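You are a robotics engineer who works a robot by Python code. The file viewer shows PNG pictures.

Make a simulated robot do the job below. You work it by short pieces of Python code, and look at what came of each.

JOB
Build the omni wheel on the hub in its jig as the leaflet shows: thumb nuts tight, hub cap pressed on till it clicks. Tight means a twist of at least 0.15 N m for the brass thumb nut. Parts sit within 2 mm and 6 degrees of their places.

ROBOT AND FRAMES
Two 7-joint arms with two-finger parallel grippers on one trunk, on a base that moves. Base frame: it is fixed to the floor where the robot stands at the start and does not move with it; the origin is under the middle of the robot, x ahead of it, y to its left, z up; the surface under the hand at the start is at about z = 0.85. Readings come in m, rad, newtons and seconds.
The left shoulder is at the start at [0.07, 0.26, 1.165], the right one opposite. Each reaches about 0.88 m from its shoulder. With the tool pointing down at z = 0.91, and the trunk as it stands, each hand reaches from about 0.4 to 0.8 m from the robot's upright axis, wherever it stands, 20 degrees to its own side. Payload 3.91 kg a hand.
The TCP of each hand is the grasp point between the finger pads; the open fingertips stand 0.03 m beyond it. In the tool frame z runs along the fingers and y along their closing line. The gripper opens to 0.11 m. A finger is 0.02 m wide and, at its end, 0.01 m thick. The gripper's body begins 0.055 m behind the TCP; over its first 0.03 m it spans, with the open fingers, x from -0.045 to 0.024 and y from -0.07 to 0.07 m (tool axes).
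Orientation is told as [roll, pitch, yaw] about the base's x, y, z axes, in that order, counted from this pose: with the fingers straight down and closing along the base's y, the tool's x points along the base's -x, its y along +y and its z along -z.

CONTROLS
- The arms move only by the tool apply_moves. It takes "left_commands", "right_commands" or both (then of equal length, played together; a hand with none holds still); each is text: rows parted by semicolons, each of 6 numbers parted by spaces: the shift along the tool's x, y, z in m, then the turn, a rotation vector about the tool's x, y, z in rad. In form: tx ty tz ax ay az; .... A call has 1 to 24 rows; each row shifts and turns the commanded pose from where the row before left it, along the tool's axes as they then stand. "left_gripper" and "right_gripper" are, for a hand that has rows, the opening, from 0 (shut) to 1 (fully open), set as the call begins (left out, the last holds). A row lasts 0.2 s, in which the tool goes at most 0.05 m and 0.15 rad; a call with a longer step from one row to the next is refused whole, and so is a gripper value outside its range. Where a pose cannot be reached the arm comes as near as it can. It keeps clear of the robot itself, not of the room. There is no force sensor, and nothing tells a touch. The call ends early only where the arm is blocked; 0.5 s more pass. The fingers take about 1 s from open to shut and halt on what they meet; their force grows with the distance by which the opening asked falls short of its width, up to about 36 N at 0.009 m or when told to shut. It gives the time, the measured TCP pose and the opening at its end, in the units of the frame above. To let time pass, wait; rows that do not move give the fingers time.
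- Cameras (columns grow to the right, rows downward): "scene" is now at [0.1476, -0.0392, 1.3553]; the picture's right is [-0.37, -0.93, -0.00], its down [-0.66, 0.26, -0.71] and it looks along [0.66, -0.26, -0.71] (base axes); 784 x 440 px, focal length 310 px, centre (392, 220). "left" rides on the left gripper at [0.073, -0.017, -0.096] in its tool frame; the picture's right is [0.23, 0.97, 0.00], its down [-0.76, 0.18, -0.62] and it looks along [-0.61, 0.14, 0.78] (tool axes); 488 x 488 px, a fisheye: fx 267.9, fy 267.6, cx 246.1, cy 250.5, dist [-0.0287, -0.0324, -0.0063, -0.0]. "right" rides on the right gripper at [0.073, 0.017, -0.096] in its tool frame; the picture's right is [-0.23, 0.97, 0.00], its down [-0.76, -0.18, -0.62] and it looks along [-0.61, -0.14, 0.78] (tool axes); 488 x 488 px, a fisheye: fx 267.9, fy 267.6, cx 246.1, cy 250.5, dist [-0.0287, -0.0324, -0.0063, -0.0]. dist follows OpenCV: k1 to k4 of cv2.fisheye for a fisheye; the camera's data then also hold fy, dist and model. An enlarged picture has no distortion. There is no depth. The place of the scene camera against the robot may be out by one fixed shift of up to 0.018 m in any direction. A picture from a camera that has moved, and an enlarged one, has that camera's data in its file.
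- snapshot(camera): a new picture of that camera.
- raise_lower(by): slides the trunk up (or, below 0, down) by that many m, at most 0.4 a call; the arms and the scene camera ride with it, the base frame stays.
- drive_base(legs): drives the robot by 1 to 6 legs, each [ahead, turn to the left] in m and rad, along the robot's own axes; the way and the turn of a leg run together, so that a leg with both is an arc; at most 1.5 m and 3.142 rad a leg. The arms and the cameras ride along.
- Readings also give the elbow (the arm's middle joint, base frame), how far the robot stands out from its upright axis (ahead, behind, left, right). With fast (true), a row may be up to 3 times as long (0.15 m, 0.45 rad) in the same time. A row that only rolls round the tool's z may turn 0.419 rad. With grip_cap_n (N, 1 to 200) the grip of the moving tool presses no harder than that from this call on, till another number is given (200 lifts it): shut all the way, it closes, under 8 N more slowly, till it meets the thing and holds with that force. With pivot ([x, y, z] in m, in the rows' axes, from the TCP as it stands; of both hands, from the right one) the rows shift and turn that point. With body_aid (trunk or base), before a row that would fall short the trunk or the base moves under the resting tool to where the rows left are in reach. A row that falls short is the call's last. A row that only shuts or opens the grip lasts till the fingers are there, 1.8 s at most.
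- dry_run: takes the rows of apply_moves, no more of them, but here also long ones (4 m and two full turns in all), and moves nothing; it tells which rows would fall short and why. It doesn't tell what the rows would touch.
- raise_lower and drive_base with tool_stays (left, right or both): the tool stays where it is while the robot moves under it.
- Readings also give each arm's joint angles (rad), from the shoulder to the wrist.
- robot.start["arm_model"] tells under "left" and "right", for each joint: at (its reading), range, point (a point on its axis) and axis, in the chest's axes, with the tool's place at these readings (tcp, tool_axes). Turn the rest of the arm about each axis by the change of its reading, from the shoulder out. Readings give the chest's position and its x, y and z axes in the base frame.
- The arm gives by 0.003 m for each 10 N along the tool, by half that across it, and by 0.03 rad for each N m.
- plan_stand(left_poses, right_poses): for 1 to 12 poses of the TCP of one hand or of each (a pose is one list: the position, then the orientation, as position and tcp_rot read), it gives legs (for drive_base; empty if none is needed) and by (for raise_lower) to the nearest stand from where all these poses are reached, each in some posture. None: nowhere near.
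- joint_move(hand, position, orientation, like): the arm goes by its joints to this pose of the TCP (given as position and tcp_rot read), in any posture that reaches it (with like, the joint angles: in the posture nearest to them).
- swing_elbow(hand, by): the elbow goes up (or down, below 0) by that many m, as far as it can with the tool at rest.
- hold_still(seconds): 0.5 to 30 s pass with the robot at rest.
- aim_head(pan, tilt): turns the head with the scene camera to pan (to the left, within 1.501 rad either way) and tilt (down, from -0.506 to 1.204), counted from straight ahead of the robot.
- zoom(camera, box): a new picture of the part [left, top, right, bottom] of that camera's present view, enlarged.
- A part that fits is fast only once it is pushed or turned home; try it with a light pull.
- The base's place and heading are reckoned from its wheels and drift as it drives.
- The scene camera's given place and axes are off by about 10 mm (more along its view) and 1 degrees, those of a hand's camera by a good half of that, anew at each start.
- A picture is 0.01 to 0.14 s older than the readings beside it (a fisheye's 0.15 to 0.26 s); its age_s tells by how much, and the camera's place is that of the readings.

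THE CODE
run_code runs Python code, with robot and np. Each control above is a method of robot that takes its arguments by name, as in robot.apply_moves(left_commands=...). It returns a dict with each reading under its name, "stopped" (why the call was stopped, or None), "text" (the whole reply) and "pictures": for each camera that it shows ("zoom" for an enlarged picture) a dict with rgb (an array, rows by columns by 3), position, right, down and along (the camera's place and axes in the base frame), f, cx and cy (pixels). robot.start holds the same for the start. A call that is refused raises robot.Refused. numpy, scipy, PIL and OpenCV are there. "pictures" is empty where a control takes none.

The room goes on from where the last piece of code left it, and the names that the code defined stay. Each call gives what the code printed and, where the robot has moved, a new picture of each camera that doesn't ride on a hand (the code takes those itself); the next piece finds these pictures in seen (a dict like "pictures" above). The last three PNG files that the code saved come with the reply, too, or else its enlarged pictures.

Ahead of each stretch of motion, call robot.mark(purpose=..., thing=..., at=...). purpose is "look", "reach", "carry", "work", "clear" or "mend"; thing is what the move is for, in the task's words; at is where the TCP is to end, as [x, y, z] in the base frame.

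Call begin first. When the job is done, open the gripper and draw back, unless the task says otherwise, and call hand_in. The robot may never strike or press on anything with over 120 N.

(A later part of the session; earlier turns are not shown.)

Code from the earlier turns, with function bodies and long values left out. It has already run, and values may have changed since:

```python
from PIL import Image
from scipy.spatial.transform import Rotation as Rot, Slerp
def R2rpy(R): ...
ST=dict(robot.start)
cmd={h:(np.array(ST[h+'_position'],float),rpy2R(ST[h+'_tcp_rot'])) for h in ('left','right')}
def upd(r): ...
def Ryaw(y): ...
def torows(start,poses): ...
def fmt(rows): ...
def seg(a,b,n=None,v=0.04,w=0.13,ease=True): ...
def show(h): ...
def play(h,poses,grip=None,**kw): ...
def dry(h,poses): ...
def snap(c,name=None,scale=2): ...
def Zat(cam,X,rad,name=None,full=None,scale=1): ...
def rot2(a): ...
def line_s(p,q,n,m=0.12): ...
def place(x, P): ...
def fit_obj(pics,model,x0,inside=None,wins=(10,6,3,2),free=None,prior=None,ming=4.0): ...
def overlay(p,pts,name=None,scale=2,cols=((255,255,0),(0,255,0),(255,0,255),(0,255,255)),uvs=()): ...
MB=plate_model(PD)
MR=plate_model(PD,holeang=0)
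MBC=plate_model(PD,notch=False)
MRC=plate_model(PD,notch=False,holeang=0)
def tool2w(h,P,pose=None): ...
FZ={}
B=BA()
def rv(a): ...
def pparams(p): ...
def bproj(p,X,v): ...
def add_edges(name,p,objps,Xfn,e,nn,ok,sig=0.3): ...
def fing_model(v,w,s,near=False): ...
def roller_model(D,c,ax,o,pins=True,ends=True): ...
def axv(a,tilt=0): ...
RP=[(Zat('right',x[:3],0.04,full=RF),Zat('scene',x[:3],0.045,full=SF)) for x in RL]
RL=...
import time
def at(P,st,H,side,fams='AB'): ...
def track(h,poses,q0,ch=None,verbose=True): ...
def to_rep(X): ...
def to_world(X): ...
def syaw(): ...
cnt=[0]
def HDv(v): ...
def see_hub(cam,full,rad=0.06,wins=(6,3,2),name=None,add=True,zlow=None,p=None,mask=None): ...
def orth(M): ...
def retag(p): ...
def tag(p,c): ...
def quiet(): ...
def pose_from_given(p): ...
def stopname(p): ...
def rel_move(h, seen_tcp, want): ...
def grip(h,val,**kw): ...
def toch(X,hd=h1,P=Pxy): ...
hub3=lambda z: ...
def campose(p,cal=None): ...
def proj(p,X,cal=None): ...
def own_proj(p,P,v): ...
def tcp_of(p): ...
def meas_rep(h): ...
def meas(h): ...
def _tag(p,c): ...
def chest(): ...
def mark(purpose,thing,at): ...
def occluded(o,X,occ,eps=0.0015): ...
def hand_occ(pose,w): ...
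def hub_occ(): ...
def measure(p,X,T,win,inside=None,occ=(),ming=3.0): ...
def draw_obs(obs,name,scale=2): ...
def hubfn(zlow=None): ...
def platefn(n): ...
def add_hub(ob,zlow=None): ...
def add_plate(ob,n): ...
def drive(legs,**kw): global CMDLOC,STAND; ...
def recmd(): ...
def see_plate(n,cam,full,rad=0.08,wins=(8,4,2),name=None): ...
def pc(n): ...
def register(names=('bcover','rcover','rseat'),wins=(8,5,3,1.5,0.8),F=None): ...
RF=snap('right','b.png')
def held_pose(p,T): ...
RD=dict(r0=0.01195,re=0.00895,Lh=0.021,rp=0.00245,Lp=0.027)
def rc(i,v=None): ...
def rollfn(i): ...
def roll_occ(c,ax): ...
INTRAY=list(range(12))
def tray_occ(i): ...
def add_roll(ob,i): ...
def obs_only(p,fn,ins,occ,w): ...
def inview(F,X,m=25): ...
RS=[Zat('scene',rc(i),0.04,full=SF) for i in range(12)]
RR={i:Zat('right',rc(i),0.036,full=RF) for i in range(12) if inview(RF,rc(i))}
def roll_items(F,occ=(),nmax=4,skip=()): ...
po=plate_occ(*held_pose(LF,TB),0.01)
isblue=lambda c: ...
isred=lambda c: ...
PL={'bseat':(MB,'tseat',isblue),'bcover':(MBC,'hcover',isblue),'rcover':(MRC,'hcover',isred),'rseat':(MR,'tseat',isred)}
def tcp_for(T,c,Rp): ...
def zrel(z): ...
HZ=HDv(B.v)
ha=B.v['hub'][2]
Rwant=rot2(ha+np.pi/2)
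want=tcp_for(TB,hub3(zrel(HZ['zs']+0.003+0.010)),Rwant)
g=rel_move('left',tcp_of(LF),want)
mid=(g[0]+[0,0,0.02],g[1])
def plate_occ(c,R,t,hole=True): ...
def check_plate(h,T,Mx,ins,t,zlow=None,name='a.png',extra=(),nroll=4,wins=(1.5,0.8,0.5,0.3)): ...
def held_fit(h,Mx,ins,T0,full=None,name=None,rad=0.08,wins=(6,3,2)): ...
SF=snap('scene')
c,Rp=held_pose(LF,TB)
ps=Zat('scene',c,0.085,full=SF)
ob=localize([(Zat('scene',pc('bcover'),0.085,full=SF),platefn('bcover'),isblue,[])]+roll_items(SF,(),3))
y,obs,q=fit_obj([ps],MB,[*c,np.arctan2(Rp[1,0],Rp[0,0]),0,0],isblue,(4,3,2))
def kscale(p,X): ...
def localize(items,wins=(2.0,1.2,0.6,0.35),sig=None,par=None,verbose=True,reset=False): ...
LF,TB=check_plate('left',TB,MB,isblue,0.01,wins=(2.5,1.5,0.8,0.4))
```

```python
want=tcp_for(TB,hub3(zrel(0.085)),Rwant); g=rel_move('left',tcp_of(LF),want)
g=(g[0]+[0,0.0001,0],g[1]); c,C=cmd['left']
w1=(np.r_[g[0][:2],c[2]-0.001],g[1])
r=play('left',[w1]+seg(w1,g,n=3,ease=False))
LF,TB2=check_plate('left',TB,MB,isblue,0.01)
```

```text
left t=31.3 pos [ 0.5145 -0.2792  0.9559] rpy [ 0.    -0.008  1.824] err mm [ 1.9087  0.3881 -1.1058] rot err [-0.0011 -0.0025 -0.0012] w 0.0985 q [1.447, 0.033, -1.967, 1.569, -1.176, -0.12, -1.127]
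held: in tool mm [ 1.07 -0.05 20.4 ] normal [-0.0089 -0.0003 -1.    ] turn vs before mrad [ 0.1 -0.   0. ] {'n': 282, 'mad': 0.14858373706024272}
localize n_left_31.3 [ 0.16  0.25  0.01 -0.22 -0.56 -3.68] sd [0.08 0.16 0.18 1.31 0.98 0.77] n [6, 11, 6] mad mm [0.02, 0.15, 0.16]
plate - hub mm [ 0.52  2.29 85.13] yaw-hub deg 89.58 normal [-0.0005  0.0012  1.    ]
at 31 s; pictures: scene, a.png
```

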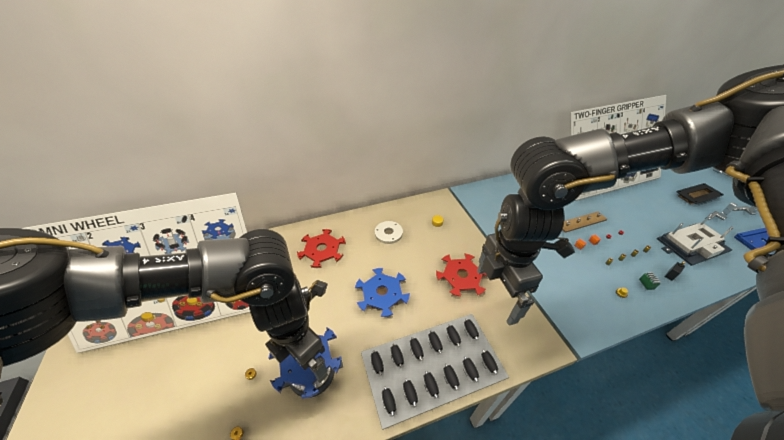

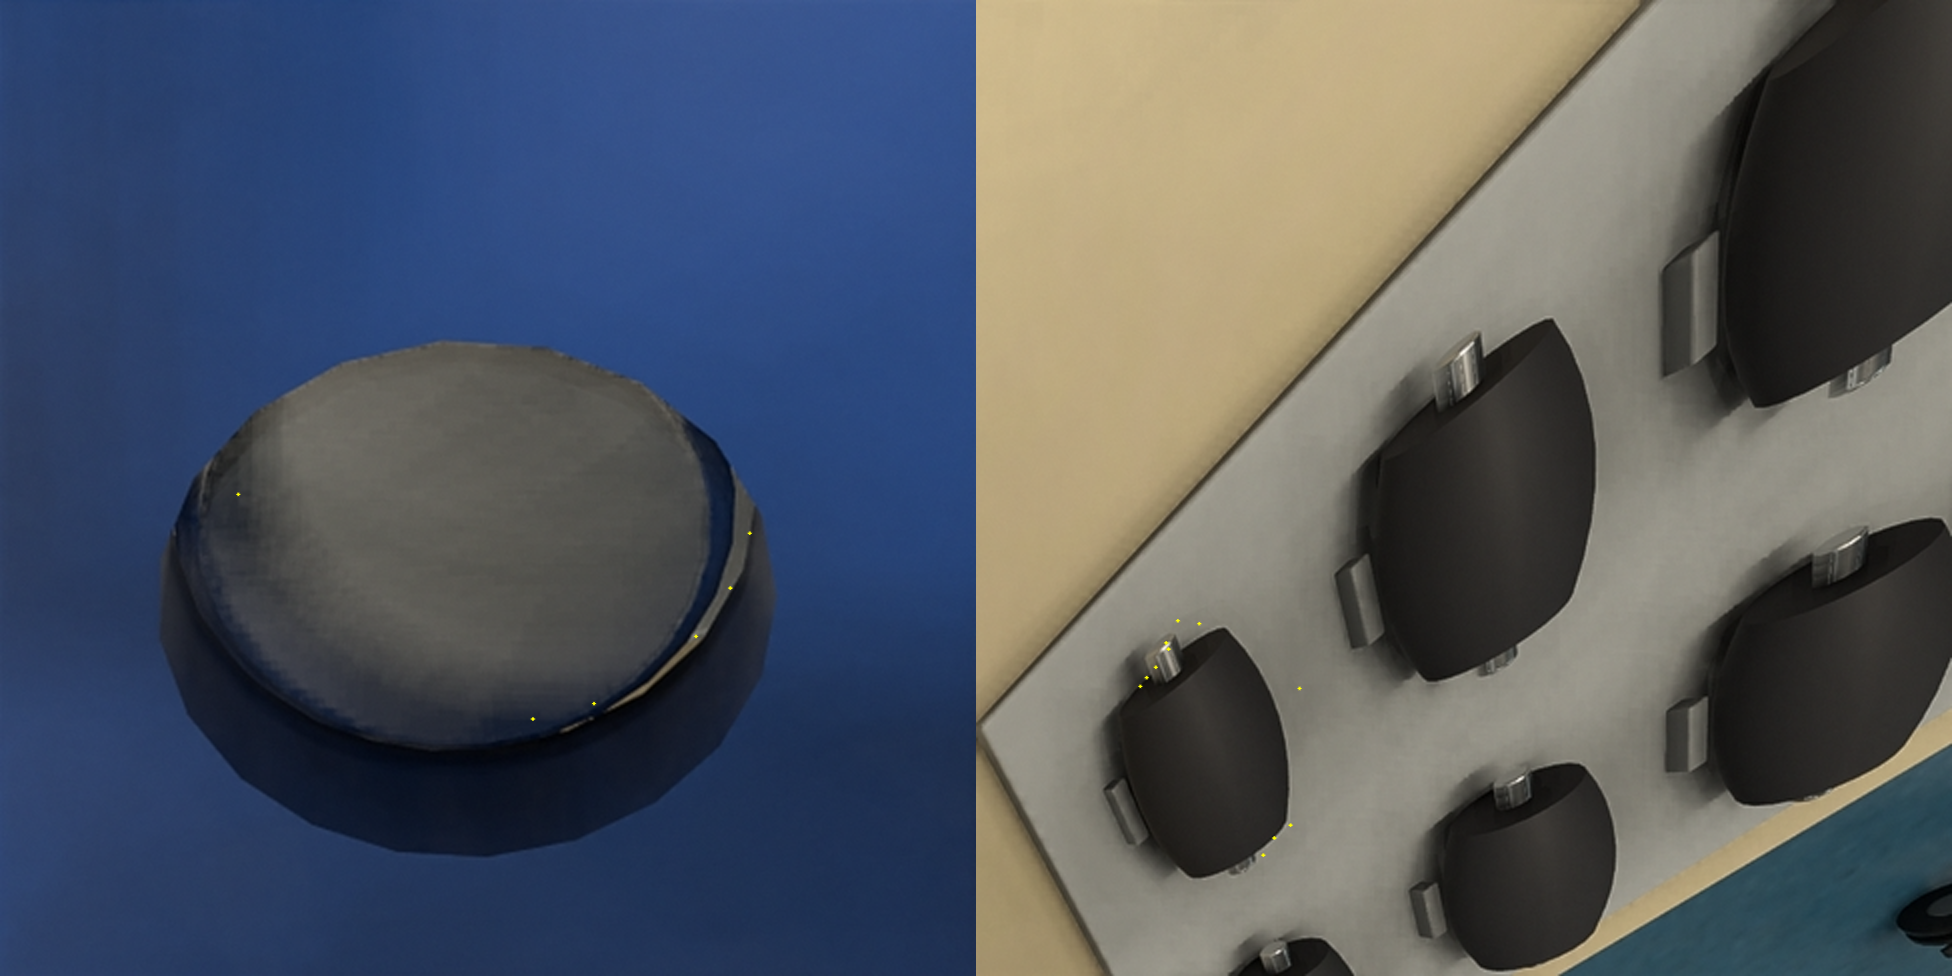

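```python
c,C=cmd['left']; g=(c+[0,0,-(0.085-0.0395)],C)
r=play('left',seg(cmd['left'],g,n=6))
LF=snap('left'); T_,y,p=held_fit('left',MB,isblue,TB,full=LF,name='a.png')
SF=snap('scene'); ps=Zat('scene',hub3(zrel(0.04)),0.085,full=SF)
ob=localize([(Zat('scene',pc('bcover'),0.085,full=SF),platefn('bcover'),isblue,[])]+roll_items(SF,(),3))
y,obs,q=fit_obj([ps],MB,[*hub3(zrel(0.0395)),ha+np.pi/2,0,0],isblue,(6,3,2)); print('plate by scene',(y[:3]-hub3(zrel(0)))*1000,np.degrees(y[3]-ha),y[4:],q); _=overlay(ps,[place(y,MB[0])[0][obs[0][3]]],'b.png')
```

```text
left t=32.7 pos [ 0.515  -0.2808  0.9106] rpy [ 0.    -0.008  1.824] err mm [ 2.4155 -1.2097 -0.9058] rot err [-0.0011 -0.0025 -0.0012] w 0.0985 q [1.365, 0.012, -2.014, 1.464, -1.115, -0.157, -1.203]
held: in tool mm [ 1.08 -0.06 20.41] normal [-0.0089 -0.0002 -1.    ] turn vs before mrad [0.2 0.  0.3] {'n': 228, 'mad': 0.1616507375107707}
localize n_scene_32.7 [-0.42 -0.01  0.09  0.01 -0.   -0.73] sd [0.37 0.44 0.35 0.63 0.55 0.2 ] n [293, 49, 49, 49] mad mm [0.06, 0.06, 0.16, 0.07]
plate by scene [-0.6673 -0.8305 41.8338] 89.81723418895923 [-0.0007  0.0012] {'n': 169, 'mad': 0.19883685460031952}
at 33 s; pictures: scene, a.png, b.png
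```

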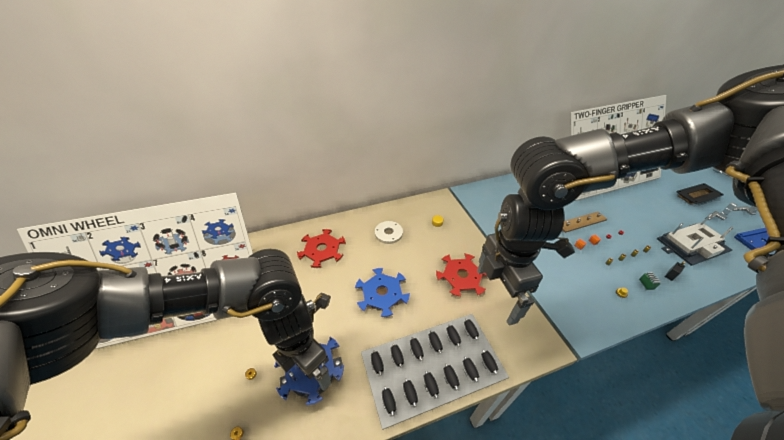

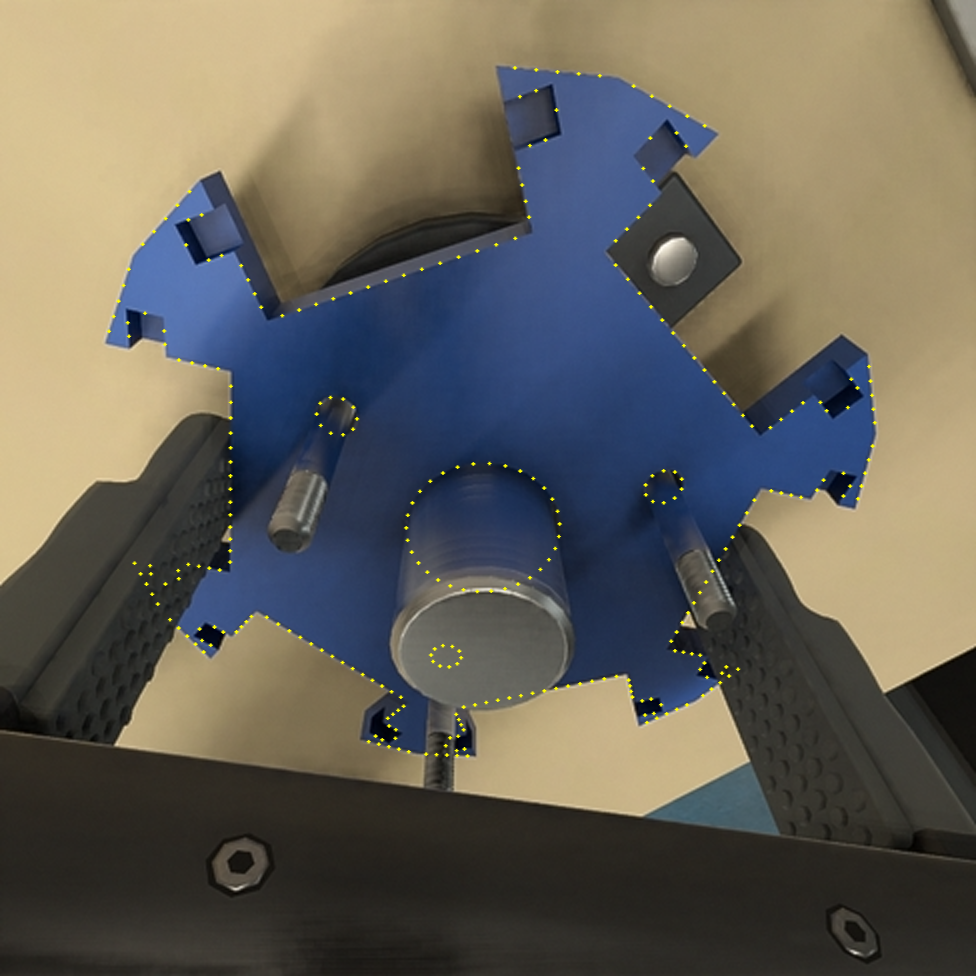

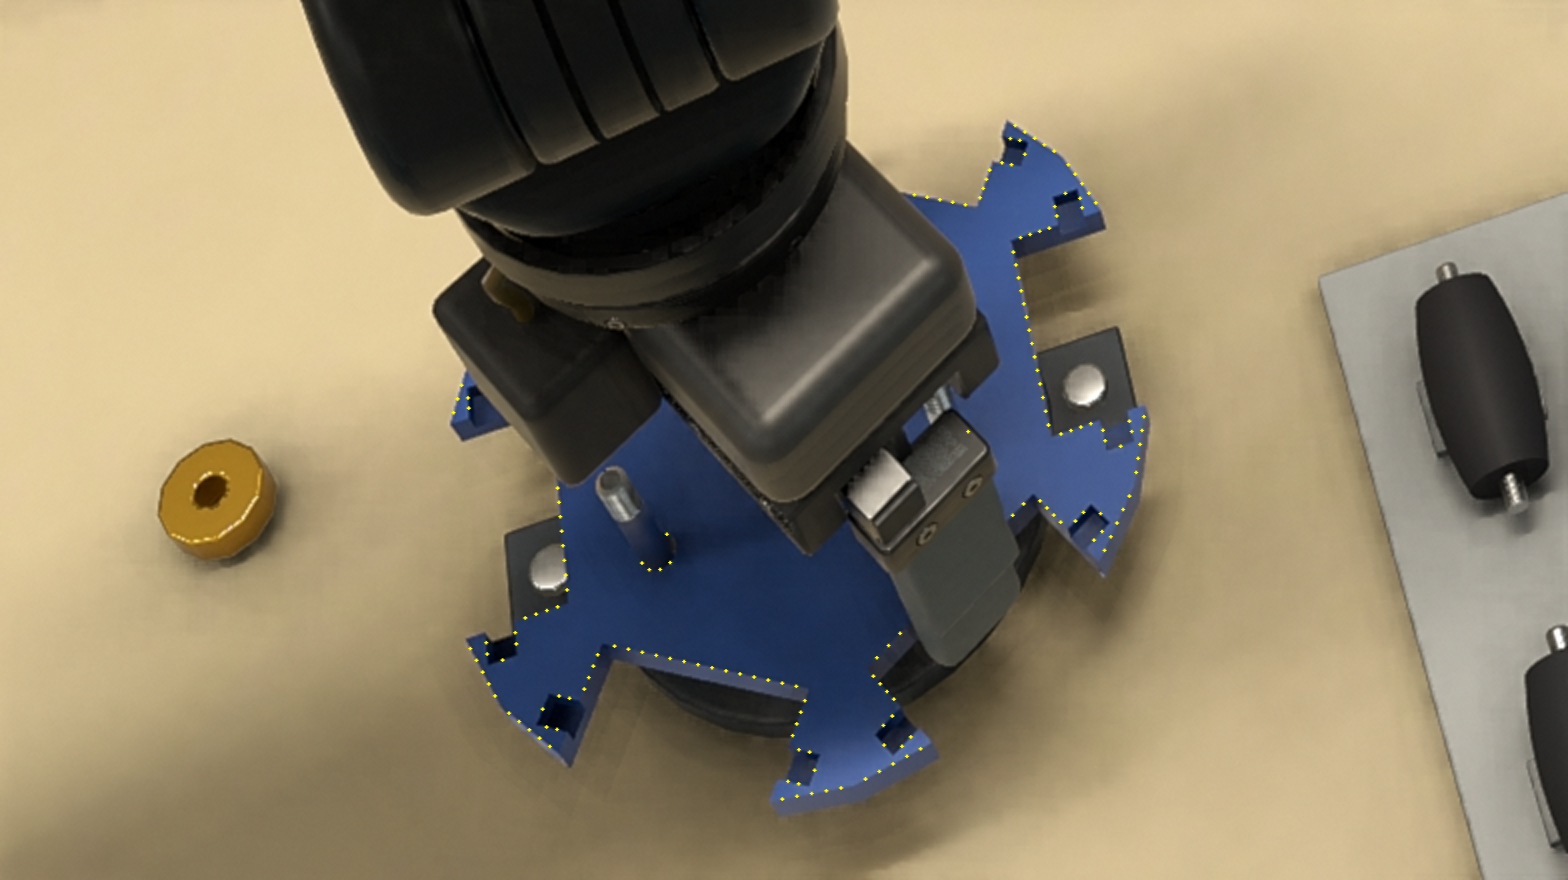

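```python
ph=Zat('left',hub3(zrel(0.065)),0.05,full=LF)
ob=localize([(ph,hubfn(0.05),None,hub_occ())],(3,2,1,0.5,0.3)); c,Rp=held_pose(LF,T_); print((c-hub3(zrel(0)))*1000)
c,C=cmd['left']; r=play('left',[(c+[0,0,-0.0015],C)])
mark('clear','blue seat plate',[0.52,0.06,1.05])
grip('left',1)
LF=snap('left'); ph=Zat('left',hub3(zrel(0.065)),0.05,full=LF)
ob=localize([(ph,hubfn(0.05),None,hub_occ())],(3,2,1,0.5,0.3)); draw_obs(ob,'a.png')
p=Zat('left',hub3(zrel(0.04)),0.08,full=LF)
y,obs,q=fit_obj([p],MB,[*hub3(zrel(0.04)),ha+np.pi/2,0,0],isblue,(6,3,2)); print('plate',(y[:3]-hub3(zrel(0)))*1000,np.degrees(y[3]-ha),y[4:],q)
# notch depth from the notch floor edges
cn=place(y,np.array([[0.063*np.cos(np.pi)-0,0.025,0]]))[0][0]
ims=[]
for k in(2,3,4):
    for s in(1,-1):
        Pn=place(y,(rot2(k*np.pi/3)@[0.063,s*0.025,-0.003])[None])[0][0]
        if inview(LF,Pn):
            pz=Zat('left',Pn,0.009,full=LF); L=[]
            for d in(0,0.005,0.006):
                a=np.vstack([line_s([0.063-.00284,s*0.022,-d],[0.063+.00284,s*0.022,-d],6,0)[0],line_s([0.063-.00284,s*0.0285,-d],[0.063+.00284,s*0.0285,-d],6,0)[0]])
                L.append(place(y,a@rot2(k*np.pi/3).T)[0])
            ims.append(overlay(pz,L,scale=1))
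Image.fromarray(np.hstack(ims[:4])).save('b.png')
```

```text
localize n_left_32.7 [-1.22 -0.94  3.24  0.02  0.29  3.34] sd [0.02 0.04 0.07 1.25 1.12 1.31] n [96] mad mm [0.07]
[-0.3582 -0.5052 43.0443]
left t=33.1 pos [ 0.515  -0.2808  0.9106] rpy [ 0.    -0.008  1.824] err mm [ 2.4155 -1.2097  0.5942] rot err [-0.0011 -0.0025 -0.0012] w 0.0985 q [1.365, 0.012, -2.014, 1.464, -1.114, -0.157, -1.203]
left t=33.9 pos [ 0.514  -0.2797  0.9089] rpy [ 0.    -0.008  1.824] err mm [ 1.4108 -0.114  -1.1058] rot err [-0.0011 -0.0025 -0.0012] w 0.1102 q [1.36, 0.01, -2.018, 1.461, -1.11, -0.161, -1.204]
localize n_left_33.9 [-0.43 -1.91  0.82  0.15  0.16  1.07] sd [0.03 0.04 0.09 1.31 1.12 1.67] n [74] mad mm [0.06]
plate [ 0.0081 -0.656  42.3168] 89.83640514545175 [0.     0.0002] {'n': 239, 'mad': 0.14008865475973967}
at 34 s; pictures: scene, a.png, b.png
```

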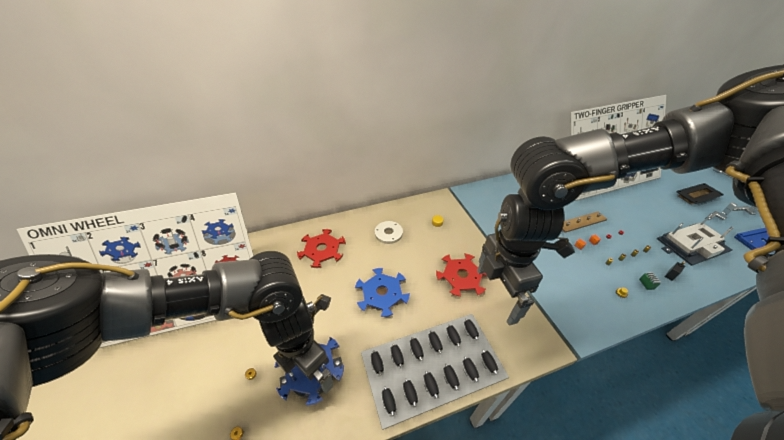

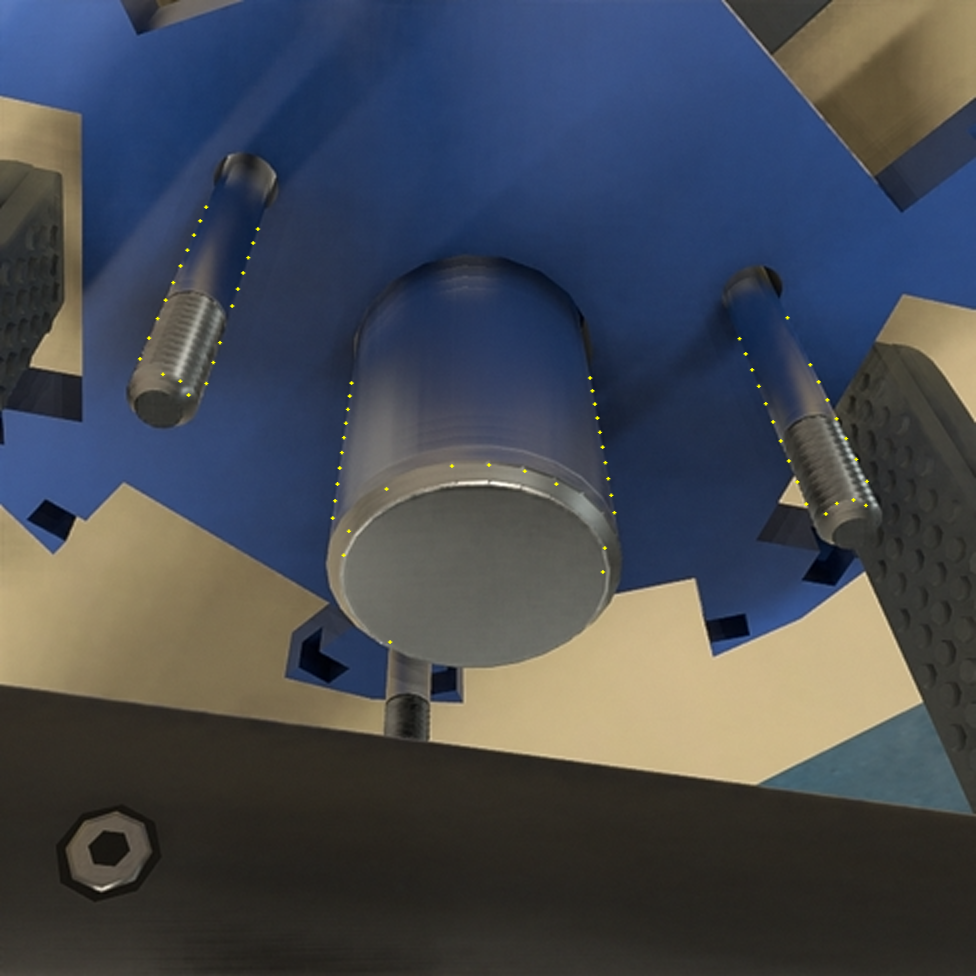

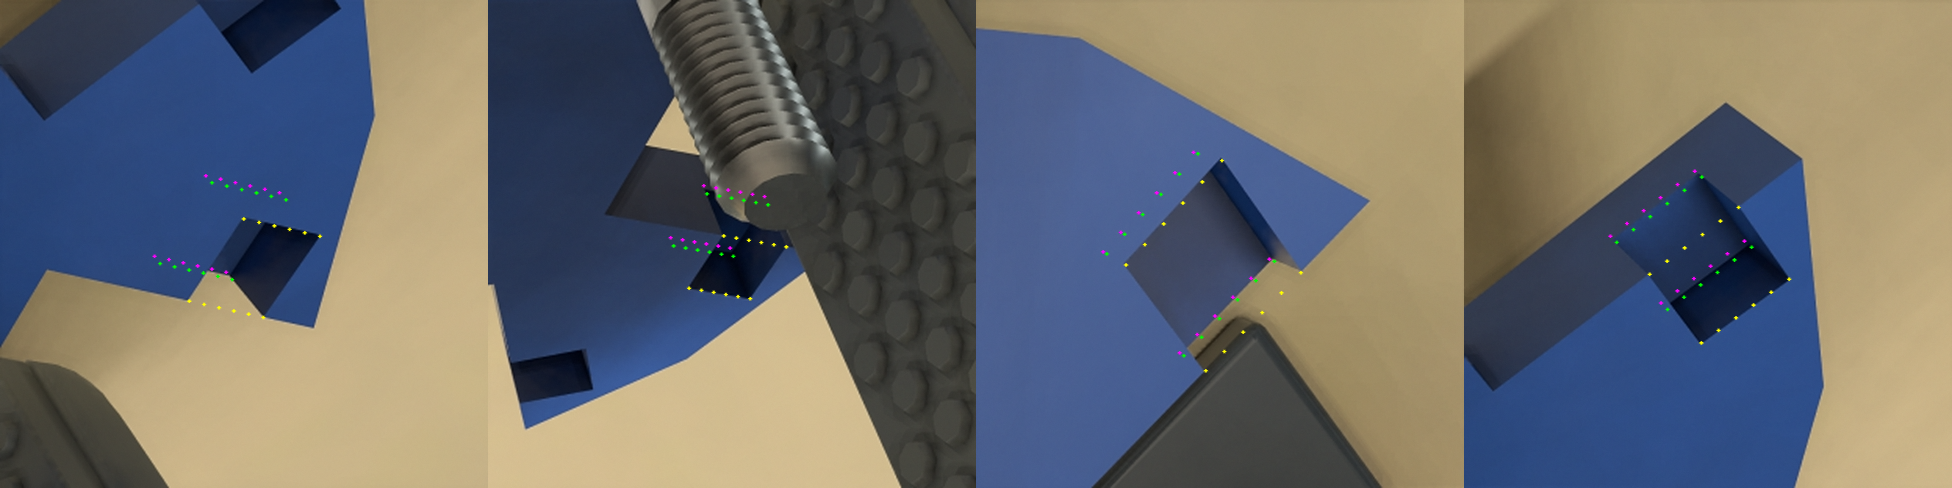

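```python
def arc(a,b,up0=0.03,up1=0.03,v=0.042,w=0.135,n=None,r0=0.1,r1=0.92):
    (p,R),(q,Q)=a,b; P=[p,p+[0,0,up0],q+[0,0,up1],q]; t=np.linspace(0,1,201)[:,None]
    C=(1-t)**3*P[0]+3*t*(1-t)**2*P[1]+3*t*t*(1-t)*P[2]+t**3*P[3]
    return follow(C,R,Q,v,w,n,r0,r1)
def yaw_of(R): return R2rpy(R)[2]
def follow(C,R,Q,v=0.042,w=0.135,n=None,r0=0.1,r1=0.92,dyaw=None):
    L=np.r_[0,np.cumsum(np.linalg.norm(np.diff(C,axis=0),axis=1))]; rvv=Rot.from_matrix(Q@R.T).as_rotvec(); ang=np.linalg.norm(rvv)
    for m in range(n or 2,80):
        s=np.arange(0,m+1)/m; s=s-0.45*np.sin(2*np.pi*s)/(2*np.pi)
        pts=np.array([np.interp(s*L[-1],L,C[:,k]) for k in range(3)]).T
        u=np.clip((np.arange(0,m+1)/m-r0)/(r1-r0),0,1)
        if np.linalg.norm(np.diff(pts,axis=0),axis=1).max()<=v*1.15 and np.diff(u).max()*ang<=w*1.08: break
    return [(pts[i],rv(rvv*u[i])@R) for i in range(1,m+1)]
def via(a,pts,b,rad=0.025,**kw):
    # polyline through pts with rounded corners
    W=[a[0]]+[np.array(x,float) for x in pts]+[b[0]]; C=[W[0]]
    for i in range(1,len(W)-1):
        d0=W[i-1]-W[i]; d1=W[i+1]-W[i]; l0=np.linalg.norm(d0); l1=np.linalg.norm(d1)
        A=W[i]+d0/l0*min(rad,l0*(0.5 if i>1 else 0.7)); E_=W[i]+d1/l1*min(rad*1.6,l1*(0.5 if i<len(W)-2 else 0.7))
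        for t in np.linspace(0,1,15): C.append((1-t)**2*A+2*t*(1-t)*W[i]+t*t*E_)
    C.append(W[-1]); return follow(np.array(C),a[1],b[1],**kw)
def play2(pl,pr,gl=None,gr=None,**kw):
    n=max(len(pl),len(pr)); pl=pl+[pl[-1]]*(n-len(pl)); pr=pr+[pr[-1]]*(n-len(pr)); assert n<=24
    a=dict(left_commands=fmt(torows(cmd['left'],pl)),right_commands=fmt(torows(cmd['right'],pr)))
    if gl is not None: a['left_gripper']=gl
    if gr is not None: a['right_gripper']=gr
    r=robot.apply_moves(**a,**kw); upd(r); cmd['left']=pl[-1]; cmd['right']=pr[-1]
    if r['stopped'] or 'short' in r['text']: print(r['text'])
    show('left'); show('right'); return r
_play=play
def play(h,poses,grip=None,**kw):
    r=_play(h,poses,grip,**kw)
    if 'short' in r['text'] or 'blocked' in r['text']: print(r['text'])
    return r
def chw(x,y,z): c,R=chest(); return c*[1,1,0]+R@[x,y,0]+[0,0,z]
parkL=(chw(0.44,0.30,1.04),cmd['left'][1])
pl=via(cmd['left'],[cmd['left'][0]+[0,0,0.085]],parkL)
YP=B.v['r0'][2]+np.pi/2
TIPUP=0.0036
def grasp_pose(i,up=0.0): return rc(i)+[0,0,0.03+TIPUP+up],Ryaw(B.v[f'r{i}'][2]+np.pi/2)
g=grasp_pose(0,0.012); pr=arc(cmd['right'],g,0.0,0.05)
_=dry('left',pl); _=dry('right',pr+[grasp_pose(0)]); print(len(pl),len(pr))
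quiet()
```

```text
every row is in reach
every row is in reach
11 5
at 34 s; pictures: scene, q.png
```

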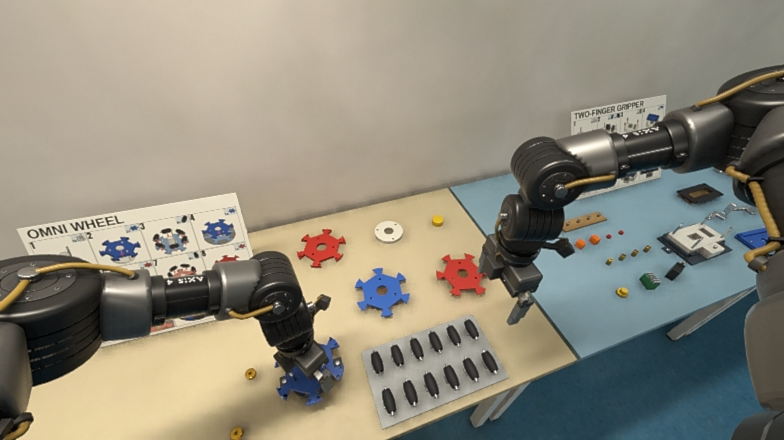

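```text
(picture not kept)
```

```python
print(np.array([p for p,R in pl[:4]]))
pr=arc(cmd['right'],g,0.0,0.05,n=9)
mark('reach','first roller',grasp_pose(0)[0])
r=play2(pl,pr,None,0.051/0.11)
RF=snap('right','a.png')
def init_from_cmd(F,prev=None):
    # start the hand's fit from its commanded pose (plus the last known offset), which is steadier than the reading
    pparams(F); h=F['cam']; B.v[F['nn']][:]=0; tp,tR=tcp_of(F); c,C=F['cmd']; d,dR=OFF[h]
    Rs=rot2(syaw()); n=np.r_[Rs.T@(c+d-tp),Rs.T@Rot.from_matrix(dR@C@tR.T).as_rotvec()]; B.v[F['nn']][:]=0.5*n
OFF={h:(np.zeros(3),np.eye(3)) for h in cmd}
def note_off(F):
    h=F['cam']; tp,tR=tcp_of(F); c,C=F['cmd']; OFF[h]=(tp-c,tR@C.T); print('true - cmd mm',np.round((tp-c)*1000,2),'mrad',np.round(Rot.from_matrix(tR@C.T).as_rotvec()*1000,1))
it=roll_items(RF,(),4)
ob=localize(it,(3,2,1,0.5,0.3)); draw_obs(ob,'b.png',1); note_off(RF)
tp,tR=tcp_of(RF); print('roller in tool',(rc(0)-tp)@tR*1000)
w=ST['right_grip_width']; ims=[]
for s in(-1,1):
    p=Zat('right',tp+tR@[0,s*(w/2+0.002),0.012],0.03,full=RF); FZ['r51',s]=p
    ims.append(overlay(p,[tool2w(None,fing_model(B.v,w,s,True)[0],(tp,tR))]))
Image.fromarray(np.hstack(ims)).save('c.png')
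```

```text
[[ 0.5126 -0.2796  0.9281]
 [ 0.5126 -0.2796  0.9505]
 [ 0.5129 -0.2779  0.9798]
 [ 0.5171 -0.2485  1.    ]]
left t=36.5 pos [ 0.551  -0.0121  1.041 ] rpy [ 0.    -0.005  1.826] err mm [-0.0561  2.8438  1.072 ] rot err [-0.004  -0.0033  0.0008] w 0.1102 q [1.662, 0.77, -1.991, 2.068, -1.23, -0.108, -1.401]
right t=36.5 pos [ 0.3051 -0.6163  0.9135] rpy [0.005 0.001 1.3  ] err mm [-1.5038 -0.7222  0.267 ] rot err [ 0.0004  0.0051 -0.0009] w 0.0506 q [1.361, 0.908, -2.178, 2.135, -0.942, -0.494, 1.152]
localize n_right_36.5 [-0.2  -2.2   0.07  1.95 -0.2   1.86] sd [0.06 0.06 0.09 0.9  1.05 0.6 ] n [48, 40, 40] mad mm [0.06, 0.03, 0.04]
true - cmd mm [-1.7  -2.92  0.33] mrad [2.3 4.9 1. ]
roller in tool [-3.2218 -1.1174 45.9327]
at 37 s; pictures: scene, a.png, b.png, c.png
```

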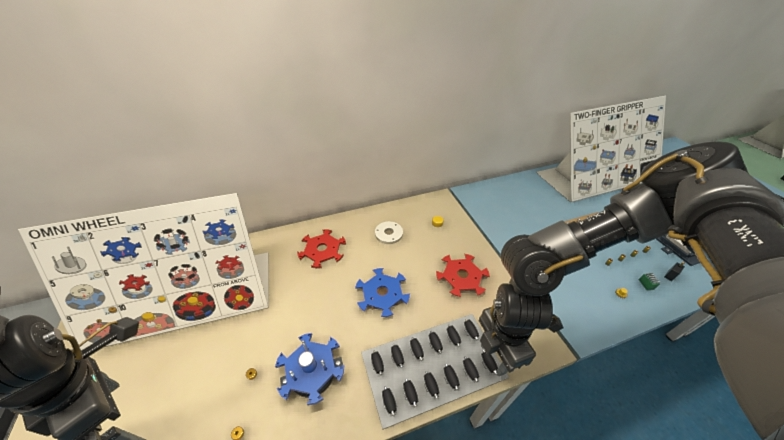

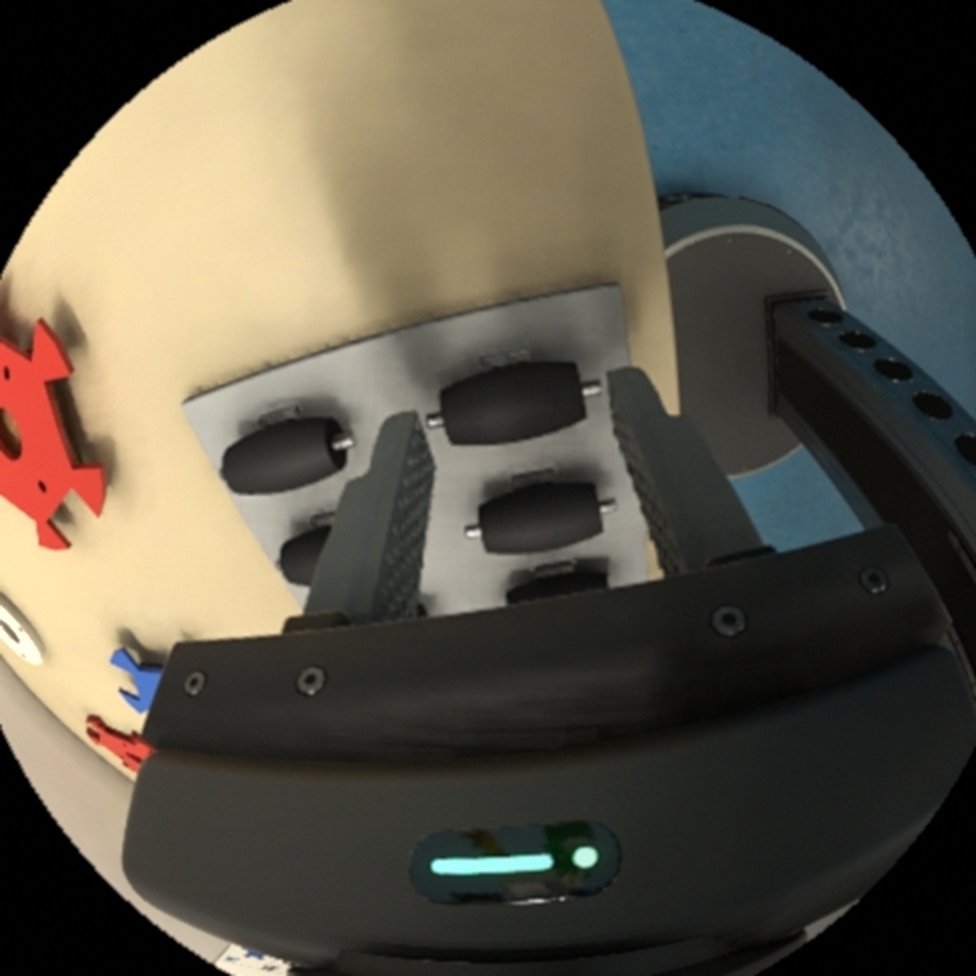

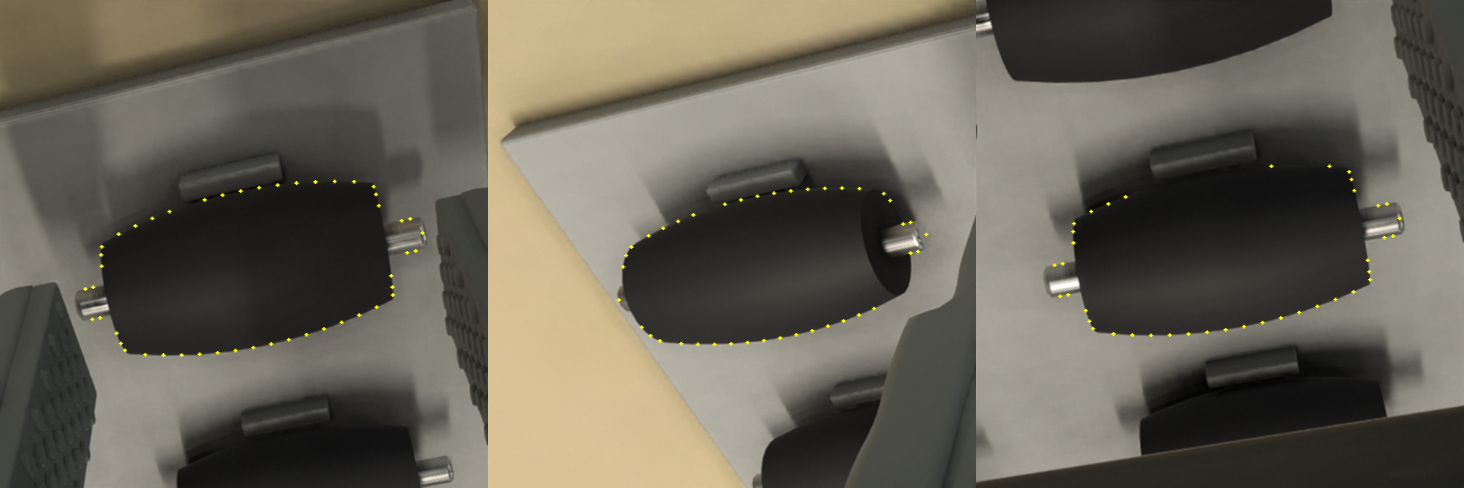

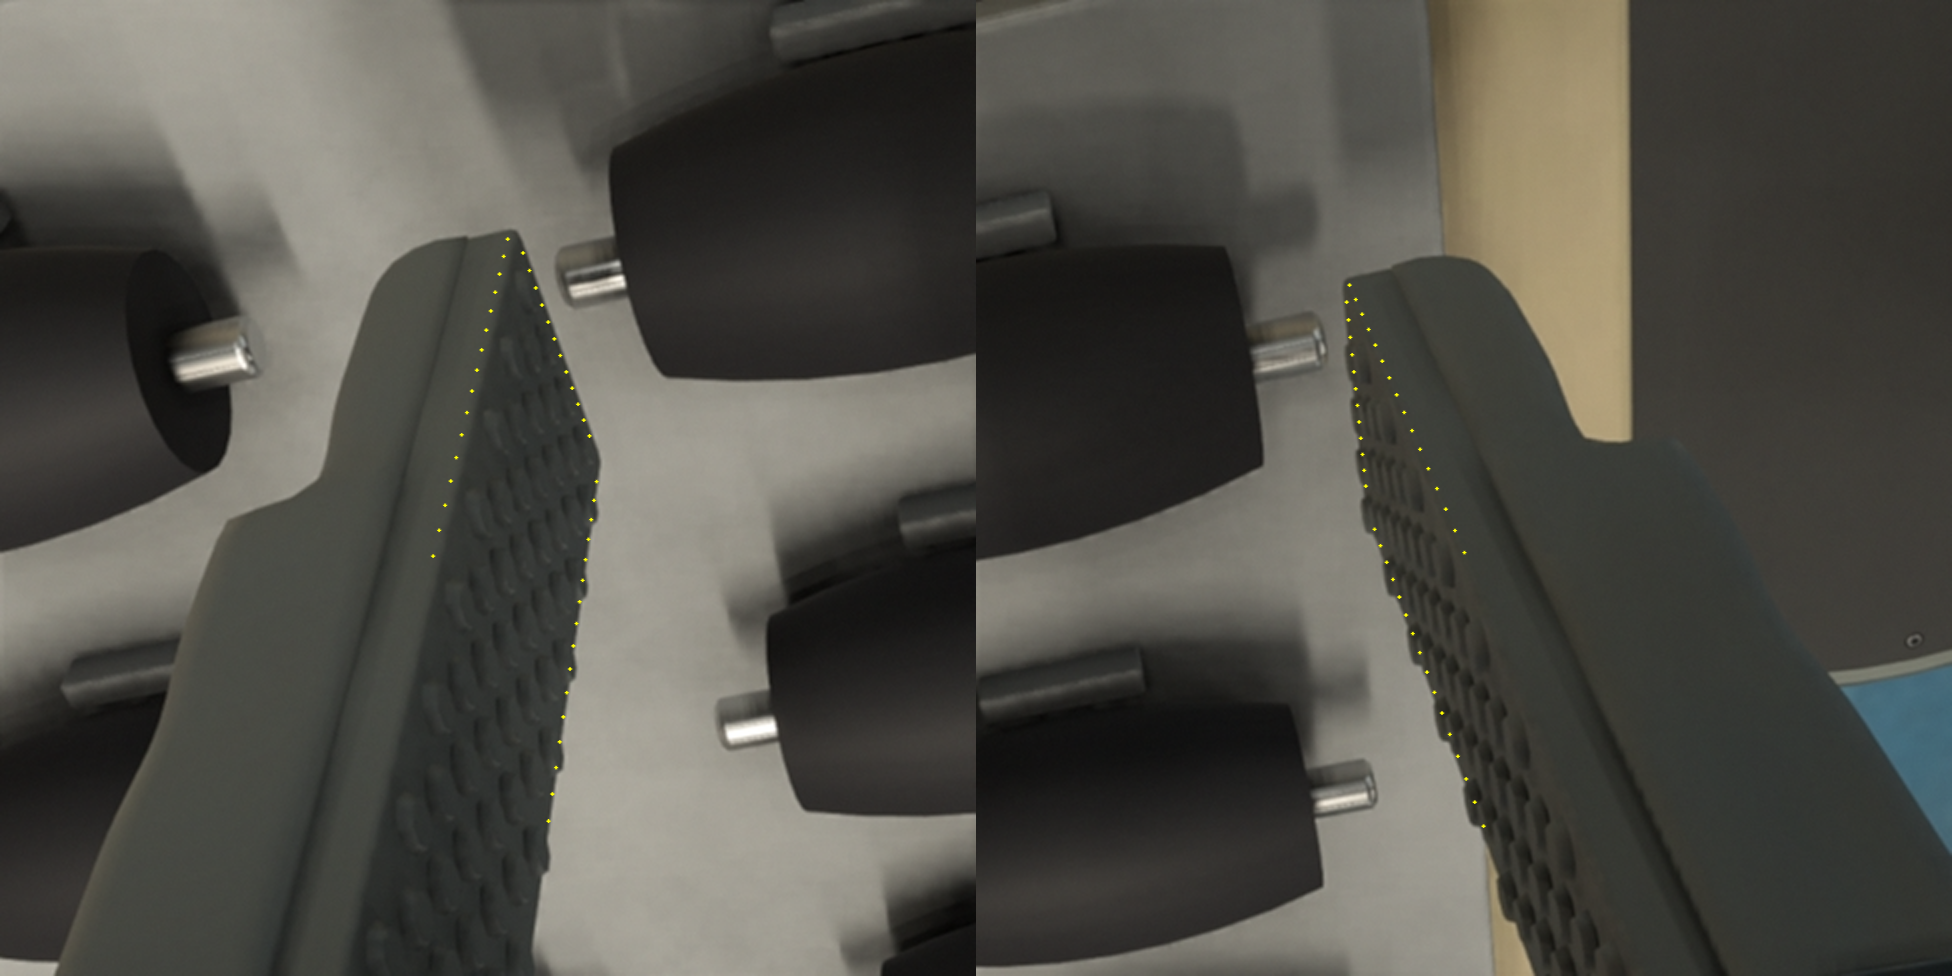

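```python
for o_,i in zip(ob,(0,6,1)): add_roll(o_,i)
B.add('wb',[*B.v['hub'][:2],ha+np.pi/2],[0.002,0.002,0.02]); B.add('hb',[0.0397],0.003); PL['wb']=(MB,'hb',isblue)
SF=snap('scene')
ob=localize([(Zat('scene',pc(n),0.085,full=SF),platefn(n),PL[n][2],[]) for n in('bcover','rseat','rcover')])
for o_,n in zip(ob,('bcover','rseat','rcover')): add_plate(o_,n)
ps=Zat('scene',pc('wb'),0.085,full=SF); ph=Zat('scene',hub3(zrel(0.065)),0.05,full=SF)
add_plate(obs_only(ps,platefn('wb'),isblue,hub_occ(),1.2),'wb'); add_hub(obs_only(ph,hubfn(0.066),None,hub_occ(),0.7),0.066)
B.solve(4); B.pr('wb','hb','hub')
pl_=Zat('left',[0.5,0.1,0.85],0.01)  # (not used)
```

```text
localize n_scene_36.5 [-0.44  0.48  0.24 -0.24 -0.11 -0.63] sd [0.31 0.38 0.32 0.44 0.4  0.26] n [296, 314, 299] mad mm [0.07, 0.07, 0.06]
wb [ 514.2227 -282.9133 1301.344 ] +- [0.36 0.3  1.1 ]
hb [39.5991] +- [0.38]
hub [ 514.309  -282.201  -267.1702] +- [0.33 0.3  0.95]
at 37 s; pictures: 233_zoom.png, 234_zoom.png, 236_zoom.png
```

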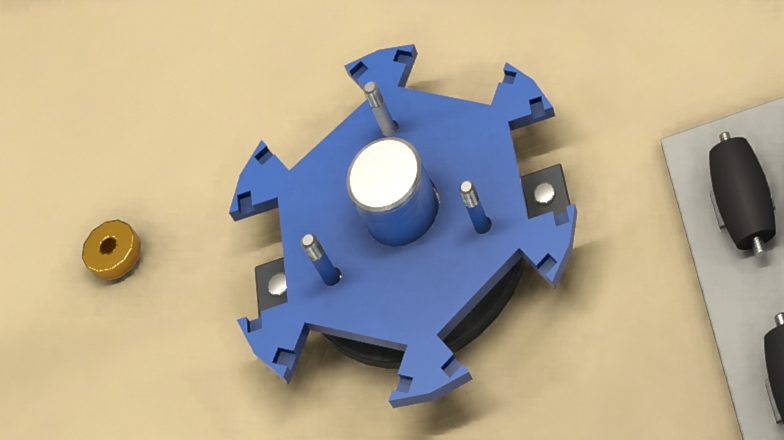

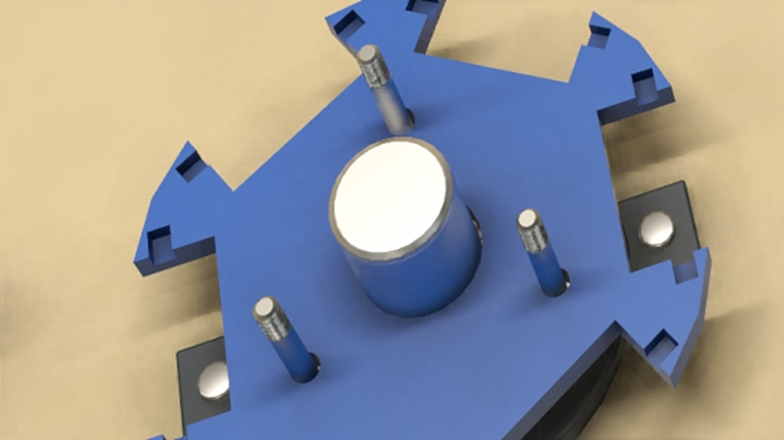

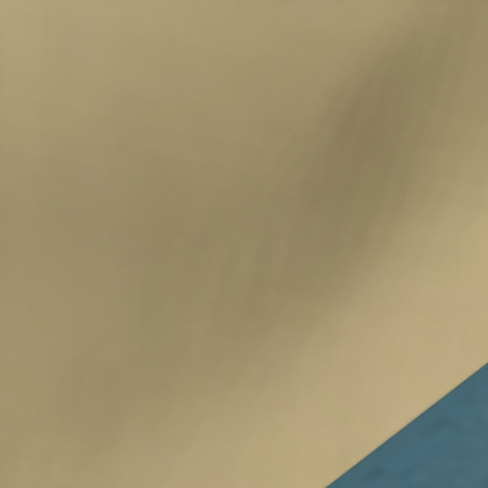

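```python
g=rel_move('right',tcp_of(RF),grasp_pose(0))
c,C=cmd['right']; w1=(np.r_[g[0][:2],c[2]-0.005],g[1])
r=play('right',[w1,g])
RF=snap('right'); init_from_cmd(RF); ob=localize(roll_items(RF,(),3),(3,2,1,0.5,0.3)); note_off(RF)
tp,tR=tcp_of(RF); print('roller in tool',(rc(0)-tp)@tR*1000)
Zat('right',rc(0),0.036,'a.png',full=RF,scale=2); Zat('scene',rc(0),0.05,'b.png');
```

```text
right t=37.4 pos [ 0.308  -0.6142  0.9   ] rpy [-0.004  0.002  1.301] err mm [-0.2546 -1.208  -0.7515] rot err [-0.0016  0.0017 -0.0001] w 0.0506 q [1.325, 0.89, -2.175, 2.098, -0.913, -0.515, 1.129]
localize n_right_37.4 [-0.22 -2.27 -0.1  -0.77  0.44 -0.97] sd [0.04 0.05 0.08 0.93 0.97 0.57] n [44, 37, 28] mad mm [0.05, 0.04, 0.04]
true - cmd mm [-0.46 -3.48 -0.85] mrad [-2.4  2.1 -1. ]
roller in tool [-0.6787  1.8659 32.358 ]
at 38 s; pictures: scene, a.png, b.png
```

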